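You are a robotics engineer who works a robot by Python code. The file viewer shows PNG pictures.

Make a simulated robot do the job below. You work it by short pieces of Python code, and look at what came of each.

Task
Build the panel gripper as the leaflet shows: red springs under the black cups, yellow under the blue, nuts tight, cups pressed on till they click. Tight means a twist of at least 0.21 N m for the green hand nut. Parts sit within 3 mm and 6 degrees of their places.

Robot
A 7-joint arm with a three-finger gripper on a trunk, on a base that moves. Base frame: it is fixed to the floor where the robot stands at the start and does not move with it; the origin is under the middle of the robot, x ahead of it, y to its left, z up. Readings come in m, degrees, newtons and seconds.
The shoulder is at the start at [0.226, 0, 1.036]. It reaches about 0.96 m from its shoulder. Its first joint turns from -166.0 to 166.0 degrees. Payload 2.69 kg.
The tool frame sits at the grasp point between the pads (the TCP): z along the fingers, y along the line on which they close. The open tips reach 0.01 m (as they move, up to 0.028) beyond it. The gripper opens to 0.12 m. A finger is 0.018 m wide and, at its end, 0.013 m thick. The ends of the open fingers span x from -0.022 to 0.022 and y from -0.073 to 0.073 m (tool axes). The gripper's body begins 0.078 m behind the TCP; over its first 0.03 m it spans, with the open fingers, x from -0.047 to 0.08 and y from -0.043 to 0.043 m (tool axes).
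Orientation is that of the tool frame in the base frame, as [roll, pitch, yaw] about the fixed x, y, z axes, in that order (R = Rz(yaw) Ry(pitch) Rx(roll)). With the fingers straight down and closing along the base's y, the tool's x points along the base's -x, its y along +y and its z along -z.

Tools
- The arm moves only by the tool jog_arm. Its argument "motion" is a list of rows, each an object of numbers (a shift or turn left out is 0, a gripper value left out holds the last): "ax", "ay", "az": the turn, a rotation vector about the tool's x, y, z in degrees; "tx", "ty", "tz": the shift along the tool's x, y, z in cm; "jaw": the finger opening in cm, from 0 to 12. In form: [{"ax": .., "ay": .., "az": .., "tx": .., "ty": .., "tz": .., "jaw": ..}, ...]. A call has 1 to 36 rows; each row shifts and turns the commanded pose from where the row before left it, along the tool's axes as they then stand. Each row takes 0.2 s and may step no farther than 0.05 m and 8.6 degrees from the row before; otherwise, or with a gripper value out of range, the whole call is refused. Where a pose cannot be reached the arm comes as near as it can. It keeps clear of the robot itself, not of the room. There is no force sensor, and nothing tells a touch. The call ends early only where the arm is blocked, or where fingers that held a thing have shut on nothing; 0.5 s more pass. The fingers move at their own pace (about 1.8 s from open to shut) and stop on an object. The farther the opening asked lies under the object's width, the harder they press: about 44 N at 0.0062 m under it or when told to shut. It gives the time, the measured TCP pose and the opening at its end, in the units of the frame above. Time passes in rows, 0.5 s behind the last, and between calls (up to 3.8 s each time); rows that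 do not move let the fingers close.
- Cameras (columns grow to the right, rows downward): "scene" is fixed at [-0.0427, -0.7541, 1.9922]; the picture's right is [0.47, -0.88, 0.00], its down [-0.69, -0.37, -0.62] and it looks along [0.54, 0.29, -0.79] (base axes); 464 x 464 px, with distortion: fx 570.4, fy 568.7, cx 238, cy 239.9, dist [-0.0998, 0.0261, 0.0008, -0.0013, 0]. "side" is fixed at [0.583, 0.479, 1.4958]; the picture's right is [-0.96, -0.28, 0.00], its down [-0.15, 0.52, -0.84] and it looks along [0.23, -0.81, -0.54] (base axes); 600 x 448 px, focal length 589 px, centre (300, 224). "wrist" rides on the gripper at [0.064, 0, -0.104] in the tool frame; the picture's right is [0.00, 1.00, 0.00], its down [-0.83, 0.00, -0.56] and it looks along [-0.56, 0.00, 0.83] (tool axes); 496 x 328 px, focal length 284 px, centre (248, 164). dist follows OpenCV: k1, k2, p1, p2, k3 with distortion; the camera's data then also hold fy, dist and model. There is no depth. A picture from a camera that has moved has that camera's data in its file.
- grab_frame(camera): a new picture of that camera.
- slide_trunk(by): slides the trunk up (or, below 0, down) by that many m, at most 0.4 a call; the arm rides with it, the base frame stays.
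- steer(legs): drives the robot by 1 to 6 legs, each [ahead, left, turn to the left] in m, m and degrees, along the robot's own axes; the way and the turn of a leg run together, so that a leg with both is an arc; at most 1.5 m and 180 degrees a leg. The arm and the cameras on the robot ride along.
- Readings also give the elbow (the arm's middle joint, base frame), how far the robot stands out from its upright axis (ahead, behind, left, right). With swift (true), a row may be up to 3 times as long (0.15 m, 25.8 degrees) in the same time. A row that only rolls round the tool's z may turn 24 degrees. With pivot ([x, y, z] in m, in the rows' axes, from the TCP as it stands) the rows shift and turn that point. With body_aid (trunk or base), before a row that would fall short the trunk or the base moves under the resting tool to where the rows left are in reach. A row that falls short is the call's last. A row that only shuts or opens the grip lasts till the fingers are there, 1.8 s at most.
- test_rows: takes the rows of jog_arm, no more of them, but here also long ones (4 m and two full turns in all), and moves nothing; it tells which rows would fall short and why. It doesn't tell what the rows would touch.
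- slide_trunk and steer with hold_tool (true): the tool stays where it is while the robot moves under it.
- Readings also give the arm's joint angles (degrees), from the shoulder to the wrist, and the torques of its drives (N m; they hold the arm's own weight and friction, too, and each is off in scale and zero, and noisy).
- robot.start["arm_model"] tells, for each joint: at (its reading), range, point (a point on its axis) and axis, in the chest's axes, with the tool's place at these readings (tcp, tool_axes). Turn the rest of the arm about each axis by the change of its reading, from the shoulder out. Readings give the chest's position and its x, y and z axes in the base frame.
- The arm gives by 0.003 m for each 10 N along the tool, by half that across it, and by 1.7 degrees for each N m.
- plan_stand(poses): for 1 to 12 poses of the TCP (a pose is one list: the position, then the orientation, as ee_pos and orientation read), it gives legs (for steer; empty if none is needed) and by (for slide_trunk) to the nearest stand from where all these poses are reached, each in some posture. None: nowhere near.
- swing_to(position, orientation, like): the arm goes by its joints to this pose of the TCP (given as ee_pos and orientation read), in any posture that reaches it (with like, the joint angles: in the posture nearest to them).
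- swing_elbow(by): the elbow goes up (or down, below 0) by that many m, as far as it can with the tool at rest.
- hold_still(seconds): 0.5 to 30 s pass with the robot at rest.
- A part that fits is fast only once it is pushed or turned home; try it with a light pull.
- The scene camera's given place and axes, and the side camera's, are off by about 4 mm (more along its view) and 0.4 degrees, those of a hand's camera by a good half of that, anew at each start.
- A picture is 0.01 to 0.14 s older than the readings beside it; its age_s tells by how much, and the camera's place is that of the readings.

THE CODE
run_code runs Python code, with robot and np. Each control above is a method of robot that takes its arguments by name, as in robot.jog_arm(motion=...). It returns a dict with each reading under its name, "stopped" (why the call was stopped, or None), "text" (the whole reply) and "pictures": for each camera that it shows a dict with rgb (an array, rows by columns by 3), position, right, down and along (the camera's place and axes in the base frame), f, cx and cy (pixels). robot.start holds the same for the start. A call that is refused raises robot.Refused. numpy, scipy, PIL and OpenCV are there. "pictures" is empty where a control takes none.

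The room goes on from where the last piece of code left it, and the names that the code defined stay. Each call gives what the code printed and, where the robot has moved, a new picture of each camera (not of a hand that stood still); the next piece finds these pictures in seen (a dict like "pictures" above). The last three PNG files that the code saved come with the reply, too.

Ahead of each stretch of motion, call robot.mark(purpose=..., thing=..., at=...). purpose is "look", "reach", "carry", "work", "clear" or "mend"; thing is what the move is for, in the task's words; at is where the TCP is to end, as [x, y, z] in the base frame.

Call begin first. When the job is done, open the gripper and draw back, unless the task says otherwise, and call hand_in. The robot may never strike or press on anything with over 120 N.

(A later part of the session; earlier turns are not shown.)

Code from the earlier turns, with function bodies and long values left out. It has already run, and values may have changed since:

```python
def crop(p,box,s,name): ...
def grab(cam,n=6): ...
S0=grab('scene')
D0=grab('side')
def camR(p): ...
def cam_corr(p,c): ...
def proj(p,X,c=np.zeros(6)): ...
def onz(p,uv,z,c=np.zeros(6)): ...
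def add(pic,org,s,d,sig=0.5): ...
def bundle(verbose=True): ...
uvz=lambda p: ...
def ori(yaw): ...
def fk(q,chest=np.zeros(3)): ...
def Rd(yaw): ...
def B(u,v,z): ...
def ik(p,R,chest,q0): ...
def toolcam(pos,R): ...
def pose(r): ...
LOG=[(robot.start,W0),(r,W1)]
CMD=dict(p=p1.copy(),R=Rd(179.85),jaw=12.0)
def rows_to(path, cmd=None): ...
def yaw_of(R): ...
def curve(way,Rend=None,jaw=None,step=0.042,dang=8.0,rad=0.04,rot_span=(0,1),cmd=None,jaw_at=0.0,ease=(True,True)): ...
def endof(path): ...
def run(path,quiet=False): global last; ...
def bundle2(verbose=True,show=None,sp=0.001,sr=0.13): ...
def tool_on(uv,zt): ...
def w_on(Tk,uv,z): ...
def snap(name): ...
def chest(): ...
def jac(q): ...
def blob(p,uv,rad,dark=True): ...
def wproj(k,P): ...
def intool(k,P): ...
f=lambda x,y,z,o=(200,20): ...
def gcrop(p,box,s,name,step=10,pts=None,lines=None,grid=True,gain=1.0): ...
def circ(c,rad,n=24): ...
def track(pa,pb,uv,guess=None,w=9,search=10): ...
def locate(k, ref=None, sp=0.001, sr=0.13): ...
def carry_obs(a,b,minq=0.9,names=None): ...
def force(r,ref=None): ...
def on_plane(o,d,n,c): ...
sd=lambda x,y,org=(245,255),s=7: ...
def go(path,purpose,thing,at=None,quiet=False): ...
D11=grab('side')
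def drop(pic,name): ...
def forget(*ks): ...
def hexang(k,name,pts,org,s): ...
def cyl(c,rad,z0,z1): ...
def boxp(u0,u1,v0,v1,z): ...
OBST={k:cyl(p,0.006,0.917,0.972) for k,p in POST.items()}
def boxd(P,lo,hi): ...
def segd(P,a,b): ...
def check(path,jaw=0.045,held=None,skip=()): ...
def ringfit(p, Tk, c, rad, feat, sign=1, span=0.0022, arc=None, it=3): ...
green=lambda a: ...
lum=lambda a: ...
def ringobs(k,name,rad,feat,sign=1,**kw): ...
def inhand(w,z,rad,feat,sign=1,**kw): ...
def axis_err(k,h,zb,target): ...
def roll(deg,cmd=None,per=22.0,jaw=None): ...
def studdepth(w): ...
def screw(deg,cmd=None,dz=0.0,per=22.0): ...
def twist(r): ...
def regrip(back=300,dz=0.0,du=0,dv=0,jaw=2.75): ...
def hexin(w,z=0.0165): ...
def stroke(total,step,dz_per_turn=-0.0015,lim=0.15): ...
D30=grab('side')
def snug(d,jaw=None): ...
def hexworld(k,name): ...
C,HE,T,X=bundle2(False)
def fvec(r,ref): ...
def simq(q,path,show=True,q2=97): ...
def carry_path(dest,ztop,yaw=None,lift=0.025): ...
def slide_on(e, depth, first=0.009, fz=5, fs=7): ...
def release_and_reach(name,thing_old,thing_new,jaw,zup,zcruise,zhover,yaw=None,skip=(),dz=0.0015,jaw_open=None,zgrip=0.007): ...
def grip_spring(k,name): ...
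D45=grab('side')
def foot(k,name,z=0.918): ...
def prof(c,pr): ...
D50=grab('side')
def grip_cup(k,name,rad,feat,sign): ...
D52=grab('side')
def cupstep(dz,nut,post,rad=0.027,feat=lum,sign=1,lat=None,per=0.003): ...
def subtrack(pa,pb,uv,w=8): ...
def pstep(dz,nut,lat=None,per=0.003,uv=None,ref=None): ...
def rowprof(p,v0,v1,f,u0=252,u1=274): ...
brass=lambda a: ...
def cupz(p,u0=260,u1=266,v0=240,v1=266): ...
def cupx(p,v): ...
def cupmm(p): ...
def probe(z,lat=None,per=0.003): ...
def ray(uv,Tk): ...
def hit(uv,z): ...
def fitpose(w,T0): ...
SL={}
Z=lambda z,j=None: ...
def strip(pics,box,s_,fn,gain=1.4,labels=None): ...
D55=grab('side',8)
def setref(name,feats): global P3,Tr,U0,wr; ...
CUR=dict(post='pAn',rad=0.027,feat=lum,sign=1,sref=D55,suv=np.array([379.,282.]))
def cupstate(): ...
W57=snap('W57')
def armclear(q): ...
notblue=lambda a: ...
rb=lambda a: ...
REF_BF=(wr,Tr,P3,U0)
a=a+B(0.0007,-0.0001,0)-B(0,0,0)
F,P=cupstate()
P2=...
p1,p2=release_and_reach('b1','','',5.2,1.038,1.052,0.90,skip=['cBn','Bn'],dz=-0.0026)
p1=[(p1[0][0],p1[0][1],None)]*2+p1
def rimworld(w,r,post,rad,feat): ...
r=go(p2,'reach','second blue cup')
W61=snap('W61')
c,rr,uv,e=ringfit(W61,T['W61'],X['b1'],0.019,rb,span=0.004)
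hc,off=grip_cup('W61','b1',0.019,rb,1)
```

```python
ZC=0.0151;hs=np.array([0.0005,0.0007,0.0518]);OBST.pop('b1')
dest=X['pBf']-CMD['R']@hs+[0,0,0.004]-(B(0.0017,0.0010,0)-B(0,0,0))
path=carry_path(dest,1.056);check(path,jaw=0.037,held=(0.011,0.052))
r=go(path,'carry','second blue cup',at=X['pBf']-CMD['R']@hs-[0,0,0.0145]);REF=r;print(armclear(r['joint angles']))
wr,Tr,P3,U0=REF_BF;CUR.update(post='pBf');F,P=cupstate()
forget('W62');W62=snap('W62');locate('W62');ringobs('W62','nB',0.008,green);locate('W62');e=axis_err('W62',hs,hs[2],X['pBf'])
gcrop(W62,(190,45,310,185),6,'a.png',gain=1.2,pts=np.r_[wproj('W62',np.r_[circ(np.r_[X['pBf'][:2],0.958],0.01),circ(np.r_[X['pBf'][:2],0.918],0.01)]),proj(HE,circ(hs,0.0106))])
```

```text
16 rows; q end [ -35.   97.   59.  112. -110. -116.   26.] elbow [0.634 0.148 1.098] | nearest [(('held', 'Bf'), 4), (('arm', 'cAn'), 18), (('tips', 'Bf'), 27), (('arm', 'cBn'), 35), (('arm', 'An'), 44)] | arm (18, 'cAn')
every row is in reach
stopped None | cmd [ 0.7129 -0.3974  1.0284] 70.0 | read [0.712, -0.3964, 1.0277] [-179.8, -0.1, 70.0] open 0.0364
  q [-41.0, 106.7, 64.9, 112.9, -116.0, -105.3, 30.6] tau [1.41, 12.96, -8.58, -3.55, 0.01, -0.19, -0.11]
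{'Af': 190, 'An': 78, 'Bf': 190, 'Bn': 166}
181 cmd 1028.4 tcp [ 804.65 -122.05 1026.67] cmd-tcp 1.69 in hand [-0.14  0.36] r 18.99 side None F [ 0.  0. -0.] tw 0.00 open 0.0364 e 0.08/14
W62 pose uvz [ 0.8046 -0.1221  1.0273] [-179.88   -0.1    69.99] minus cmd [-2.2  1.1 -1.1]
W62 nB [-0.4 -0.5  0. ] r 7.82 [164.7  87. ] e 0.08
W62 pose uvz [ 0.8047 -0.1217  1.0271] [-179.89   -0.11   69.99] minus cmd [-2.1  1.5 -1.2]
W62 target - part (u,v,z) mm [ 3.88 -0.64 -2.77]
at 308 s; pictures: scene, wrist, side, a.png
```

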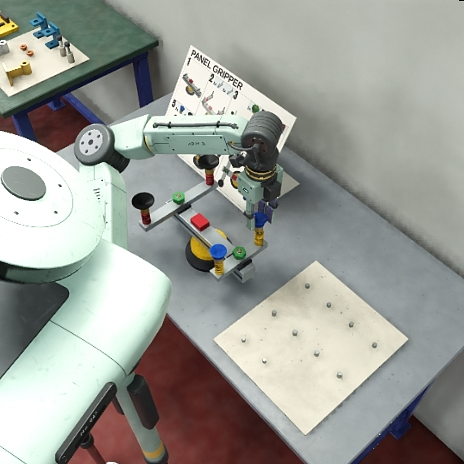

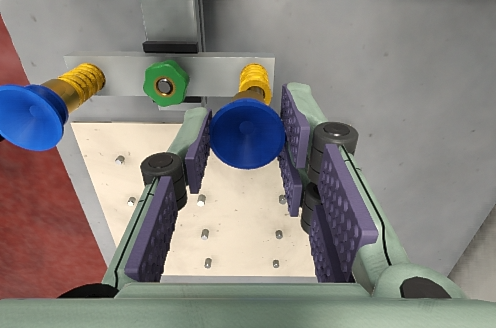

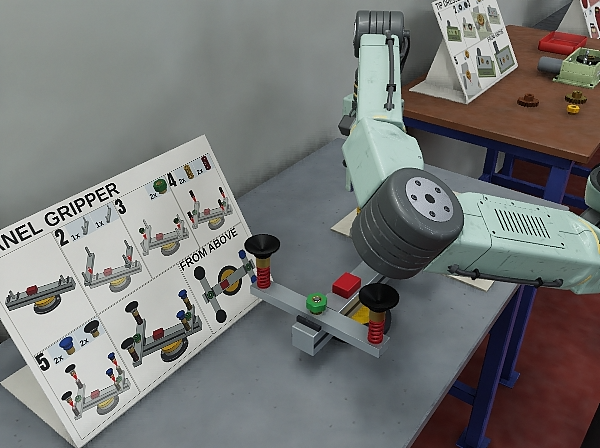

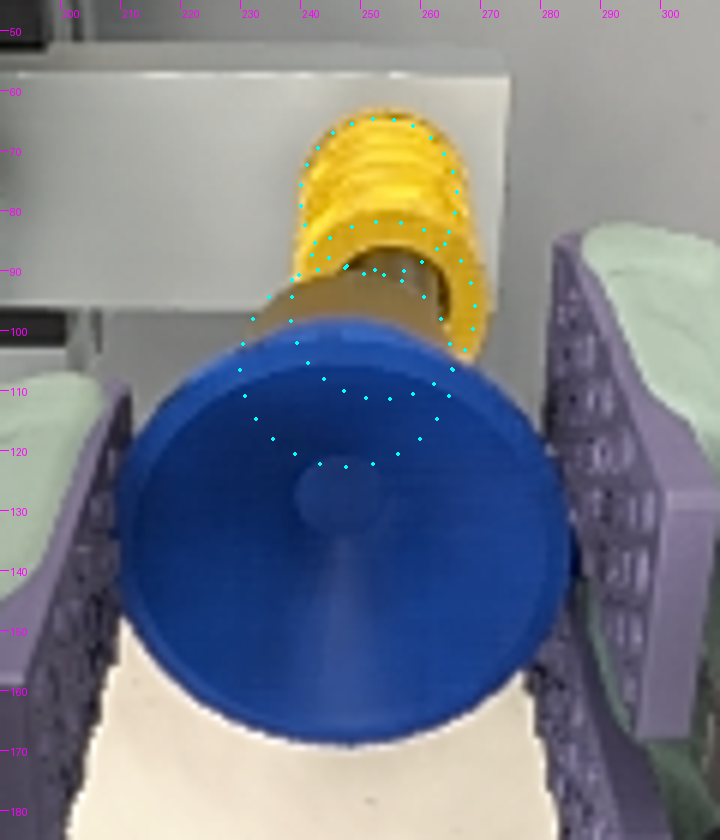

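```python
a=CMD['p']+B(0.0046,0.0005,0)-B(0,0,0);R=CMD['R']
r=go([Z(1.0284)],'work','second blue cup: press it on',at=np.r_[X['pBf'][:2],1.0098],quiet=True);F,P=cupstate()
e=(B(0.8093,-0.1215,0)-P)*[1,1,0];print((uvz(e)*1000).round(2))
if np.linalg.norm(e)<0.0015:
    a=a+e*0.7;dzc=CMD['p'][2]-P[2]-0.0003
    r=run([Z(z+dzc) for z in (1.0255,1.022,1.018,1.0148,1.0128,1.0117)],quiet=True);F,P=cupstate()
```

```text
182 cmd 1028.4 tcp [ 810.55 -121.97 1027.59] cmd-tcp 0.81 in hand [-0.15  0.35] r 18.98 side None F [-0.7 -0.   1.3] tw 0.01 open 0.0364 e 0.04/17
[-1.25  0.47 -0.  ]
183 cmd 1012.2 tcp [ 809.72 -121.14 1013.7 ] cmd-tcp -1.49 in hand [-0.14  0.3 ] r 19.01 side None F [-4.4 -0.5  2.4] tw -0.02 open 0.0364 e 0.10/16
at 310 s; pictures: scene, wrist, side
```

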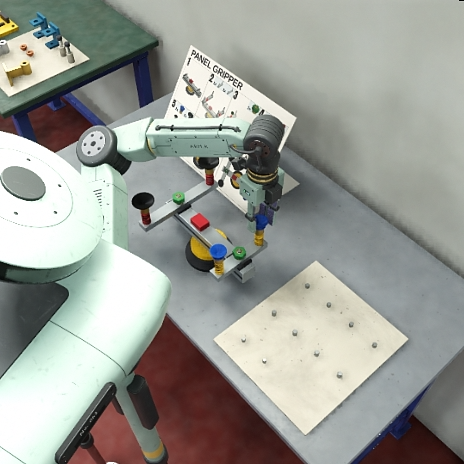

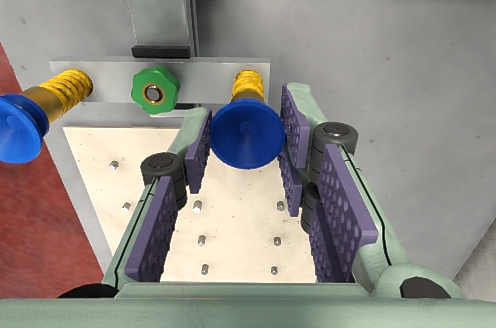

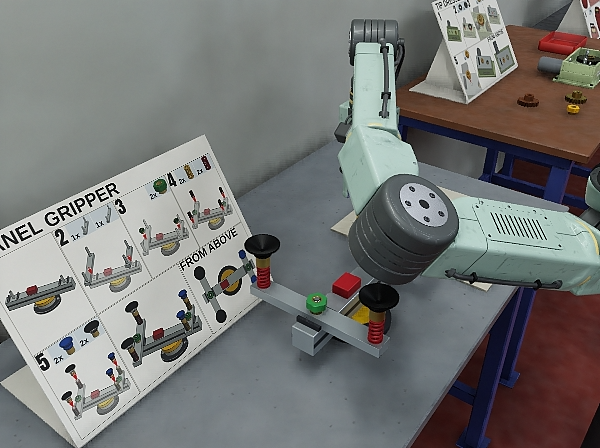

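```python
a=a+B(-0.0012,-0.0002,0)-B(0,0,0)
r=run([Z(1.0112),Z(1.0104)],quiet=True);F,P=cupstate()
a=a+np.clip(F*[1,1,0]*0.00028,-0.001,0.001)
r=run([Z(1.0094),Z(1.0084)],quiet=True);F,P=cupstate()
```

```text
184 cmd 1010.4 tcp [ 809.38 -121.1  1011.35] cmd-tcp -0.95 in hand [-0.15  0.31] r 19.01 side None F [-0.6 -0.2  1. ] tw 0.02 open 0.0364 e 0.06/15
185 cmd 1008.4 tcp [ 808.74 -121.16 1011.53] cmd-tcp -3.13 in hand [-0.15  0.25] r 19.04 side None F [1.5 1.9 6.7] tw -0.07 open 0.0364 e 0.14/15
at 311 s; pictures: scene, wrist, side
```

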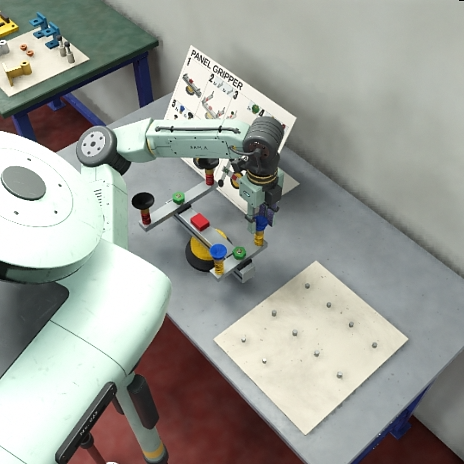

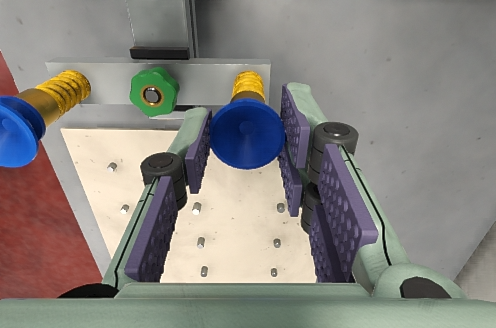

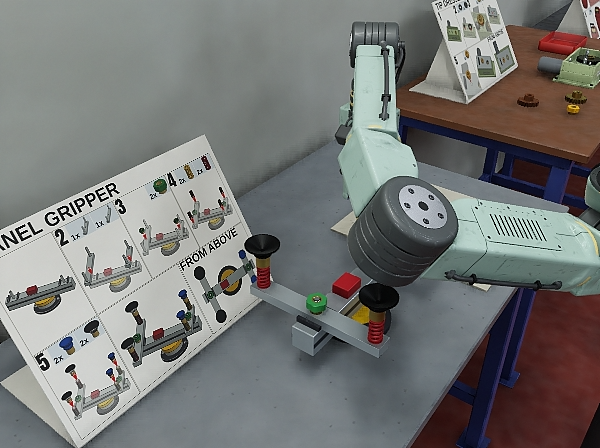

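```python
a=a+B(0.0002,0.0002,0)-B(0,0,0)
r=run([Z(1.0073),Z(1.0062)],quiet=True);F,P=cupstate()
rimworld(SL[len(LOG)-1][1],r,'pBf',0.019,rb);rimworld(SL[169][1],LOG[169][0],'pBf',0.019,rb)
strip([SL[i][1] for i in (169,184,185,186)],(215,60,280,120),6,'a.png',gain=1.2,labels=(169,184,185,186))
```

```text
186 cmd 1006.2 tcp [ 809.43 -121.32 1010.2 ] cmd-tcp -4.00 in hand [-0.16  0.26] r 19.06 side None F [-0.1  0.2 10.4] tw -0.02 open 0.0364 e 0.03/15
rim [ 809.59 -121.67  994.7 ] r 19.08 e 0.03/15
rim [ 809.2  -121.14  994.7 ] r 19.10 e 0.09/15
at 312 s; pictures: scene, wrist, side, a.png
```

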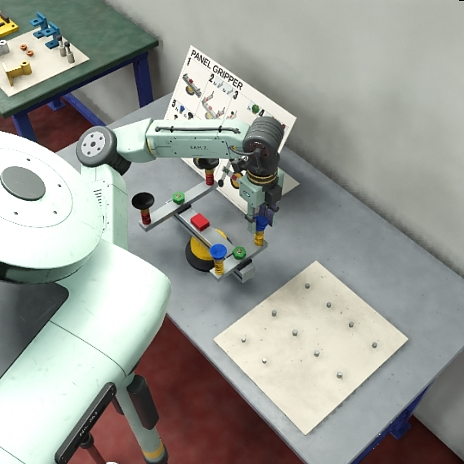

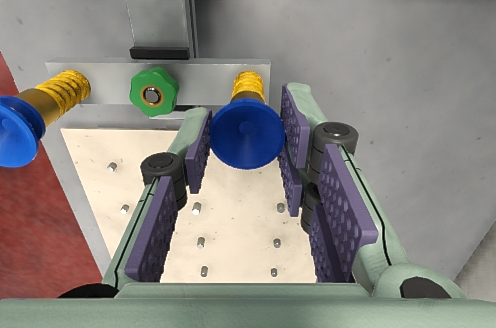

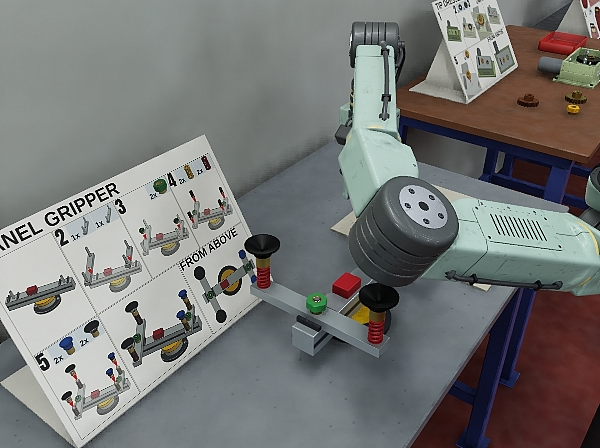

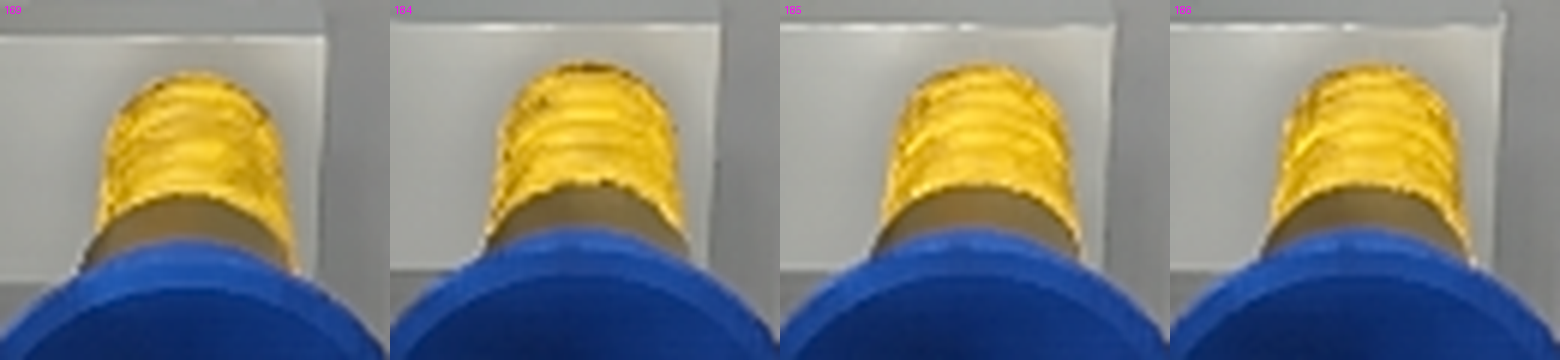

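```python
r=go([Z(z) for z in (1.0053,1.0053,1.008,1.0102,1.0113)],'work','second blue cup: light pull to check the click',quiet=True);F,P2=cupstate()
if P2[2]<P[2]+0.0006 and F[2]>-6:
    r=run([Z(1.0122)],quiet=True);F,P2=cupstate()
```

```text
187 cmd 1011.3 tcp [ 809.47 -121.3  1010.2 ] cmd-tcp 1.10 in hand [-0.17  0.27] r 19.04 side None F [-0.3  0.1 -2.8] tw -0.03 open 0.0364 e 0.10/15
188 cmd 1012.2 tcp [ 809.45 -121.32 1010.37] cmd-tcp 1.83 in hand [-0.16  0.26] r 19.05 side None F [ 1.2  1.  -5.6] tw -0.06 open 0.0364 e 0.09/15
at 313 s; pictures: scene, wrist, side
```

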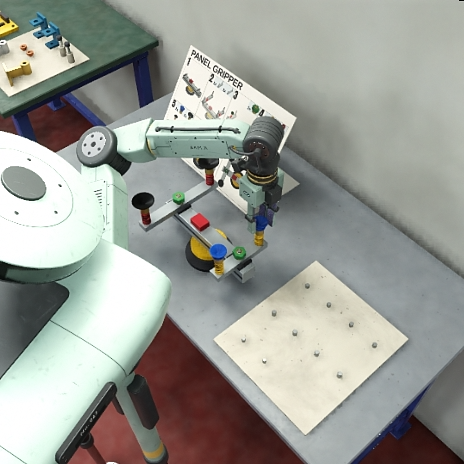

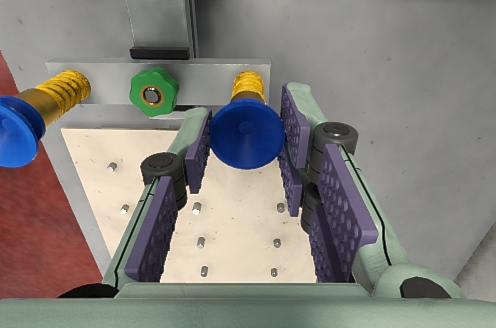

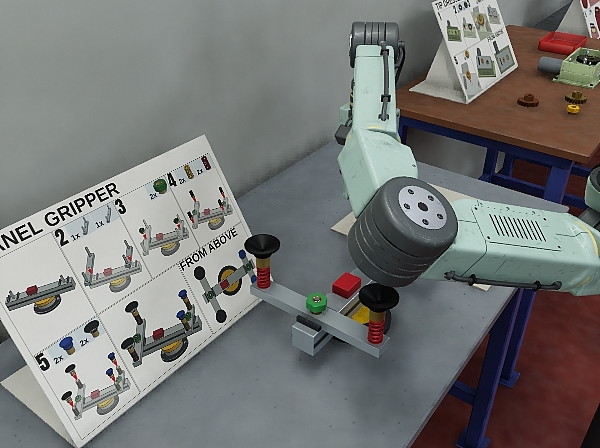

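```python
pre=[Z(1.0100),Z(1.0100),Z(1.0100,5.4)]
up=curve([[a[0],a[1],1.045]],cmd=endof(pre),ease=(True,False),step=0.03)
path=pre+up+curve([[a[0],a[1],1.10],B(0.79,-0.30,1.15)],cmd=endof(up),rad=0.05,ease=(False,True),jaw=8.0)
check(path[4:],jaw=0.06,skip=['Bf'])
r=go(path,'clear','second blue cup, then the finished panel gripper');print(armclear(r['joint angles']))
D=grab('side',10);S=grab('scene',10)
gcrop(D,(170,180,470,380),4,'a.png',step=50,gain=1.15);gcrop(S,(110,130,300,300),6,'b.png',step=50,gain=1.15)
strip([S0,S],(0,0,464,464),1,'c.png',gain=1.0)
```

```text
8 rows; q end [   8.   97.   39.   93. -105. -139.   -1.] elbow [ 0.76  -0.072  1.106] | nearest [(('arm', 'cAn'), 18), (('arm', 'cBn'), 33), (('arm', 'An'), 44), (('arm', 'Bn'), 59), (('tips', 'cBn'), 64)] | arm (18, 'cAn')
every row is in reach
stopped None | cmd [ 0.6354 -0.5571  1.15  ] 70.0 | read [0.6376, -0.5564, 1.1493] [-180.0, 0.0, 70.0] open 0.0799
  q [-13.4, 122.0, 63.3, 93.2, -126.0, -110.5, 15.5] tau [0.82, 12.35, -7.94, -4.02, 0.11, -0.08, -0.16]
{'Af': 214, 'An': 158, 'Bf': 213, 'Bn': 139}
at 316 s; pictures: scene, wrist, side, a.png, b.png, c.png
```

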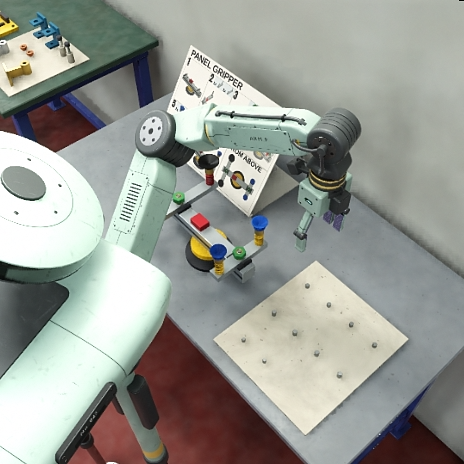

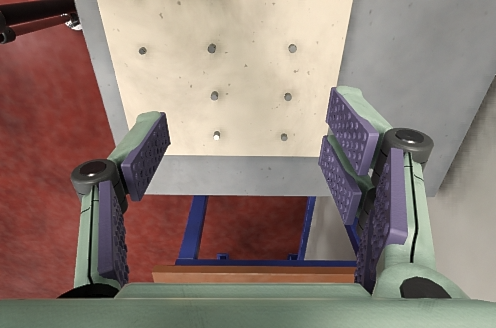

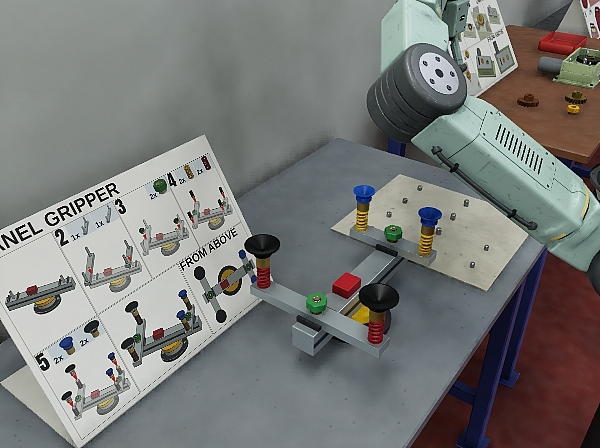

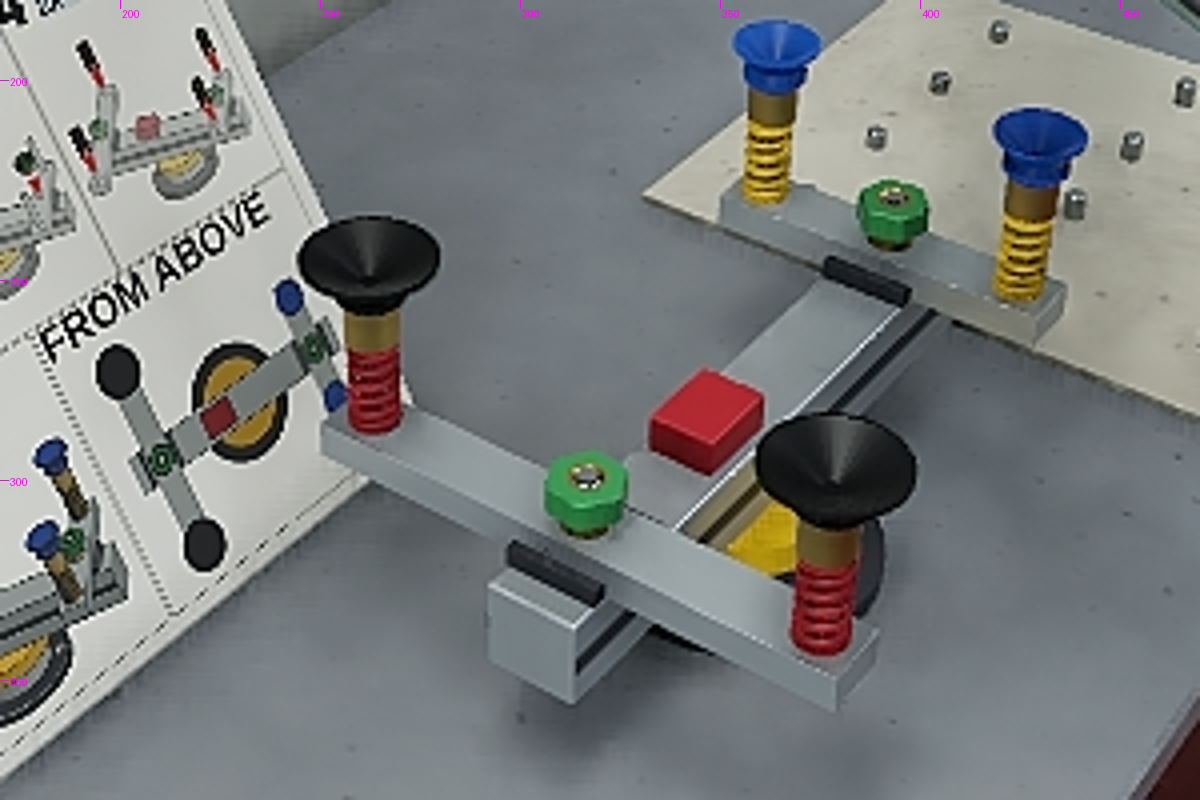

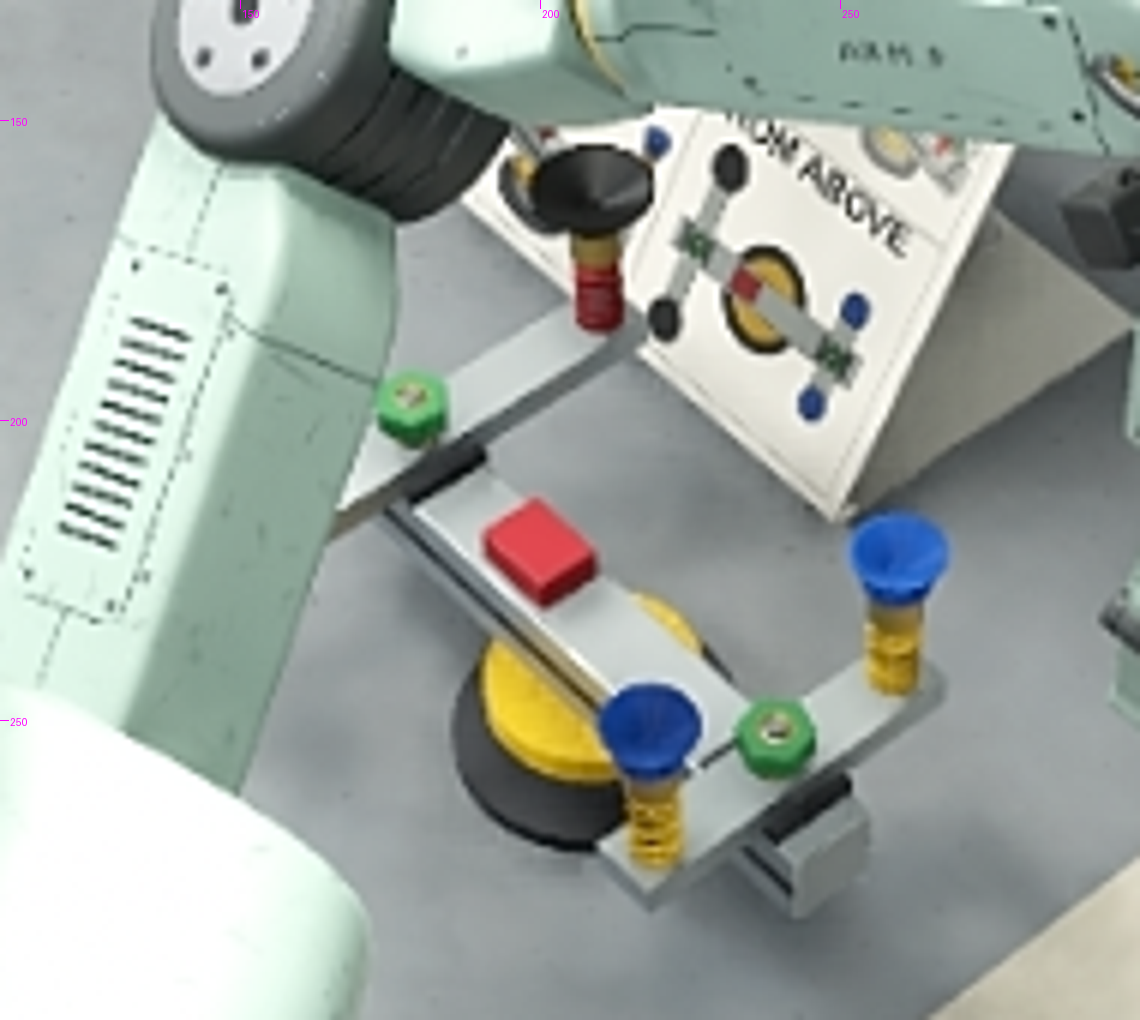

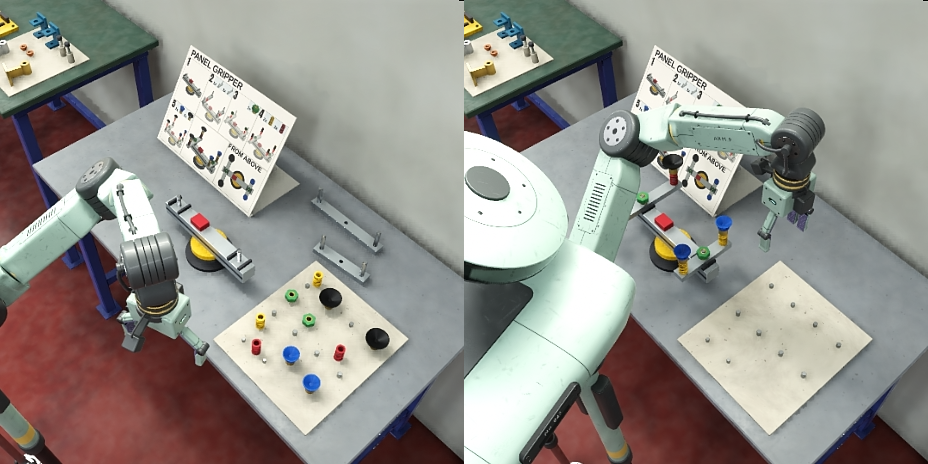

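```python
for nm,ref,uv in [('nut A',D45,(316,302)),('bar A near end',D45,(380,354)),('beam end',D0,(313,350)),('cup An',SL[155][0],(377,310)),('cup Af',SL[163][0],(263,260)),('leaflet',D0,(200,272))]:
    m,q=track(ref,D,np.array(uv,float),w=7,search=3);print(nm,(m-uv).round(2),round(q,2))
strip([LOG[85][1],W57],(65,50,145,120),6,'a.png',gain=1.0,labels=('before presses','after presses'))
strip([LOG[73][1],W62],(120,50,200,120),6,'b.png',gain=1.0,labels=('before','after'))
```

```text
nut A [0. 0.] 0.99
bar A near end [-0.5   0.83] 0.84
beam end [0. 0.] 0.99
cup An [0. 0.] 0.99
cup Af [0. 0.] 0.99
leaflet [0. 0.] 1.0
at 316 s; pictures: a.png, b.png
```

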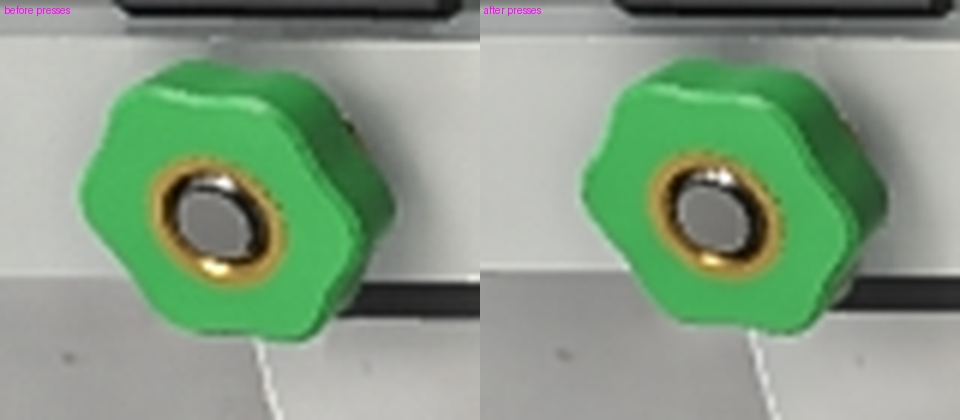

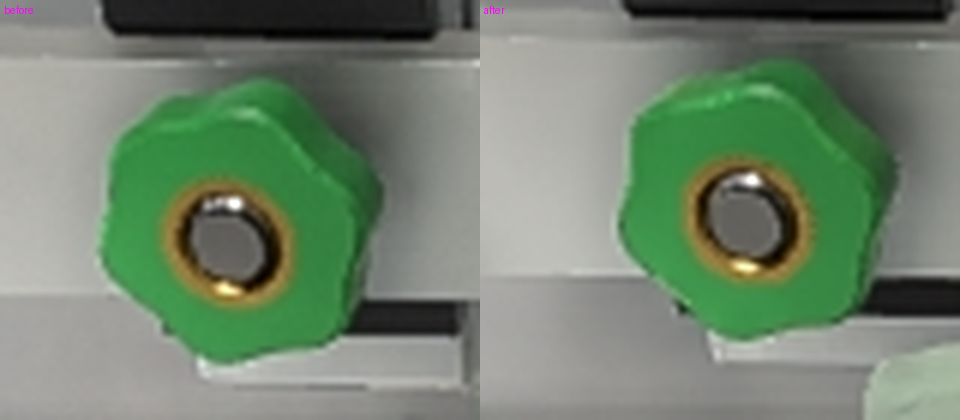

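```python
refs=[('D11',D11),('D30',D30),('D45',D45),('D50',D50),('D52',D52),('D55',D55),('now',D)]
for n,p in refs:
    print(n,[((track(D,p,np.array(uv,float),w=5,search=3)[0]-uv).round(2).tolist(),round(track(D,p,np.array(uv,float),w=5,search=3)[1],2)) for uv in [(379,355),(389,340),(252,289)]])
strip([p for n,p in refs],(360,325,396,365),6,'a.png',gain=1.0,labels=[n for n,p in refs])
```

```text
D11 [([0.0, 0.17], 0.91), ([0.17, -0.67], 0.64), ([-0.17, 0.33], 0.92)]
D30 [([-0.17, 0.0], 0.88), ([0.0, -0.5], 0.73), ([-0.17, 0.17], 0.9)]
D45 [([0.17, -0.17], 0.95), ([0.0, -0.5], 0.57), ([-0.17, 0.17], 0.89)]
D50 [([0.0, 0.17], 0.96), ([0.17, -0.33], 0.74), ([0.0, 0.17], 0.96)]
D52 [([-0.17, -0.17], 0.82), ([0.17, -0.33], 0.82), ([-0.17, 0.17], 1.0)]
D55 [([0.0, 0.0], 0.97), ([0.0, -0.17], 0.77), ([0.0, 0.0], 0.97)]
now [([0.0, 0.0], 1.0), ([0.0, 0.0], 0.97), ([0.0, 0.0], 1.0)]
at 316 s; pictures: a.png
```

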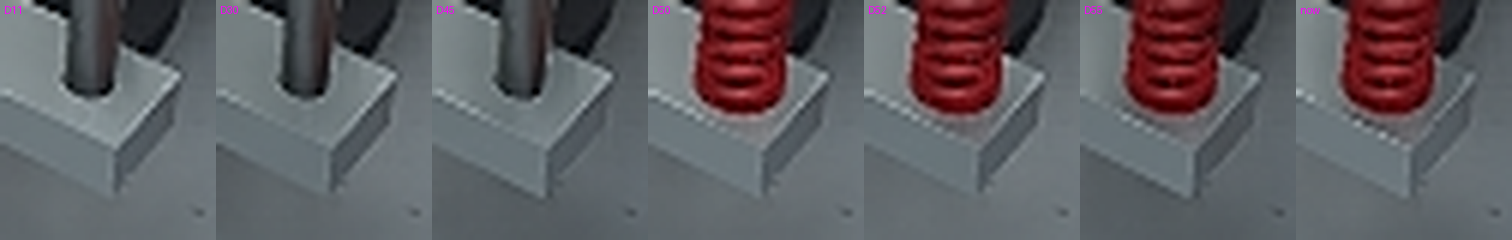

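Request:
hand_in()

```text
Handed in.
```

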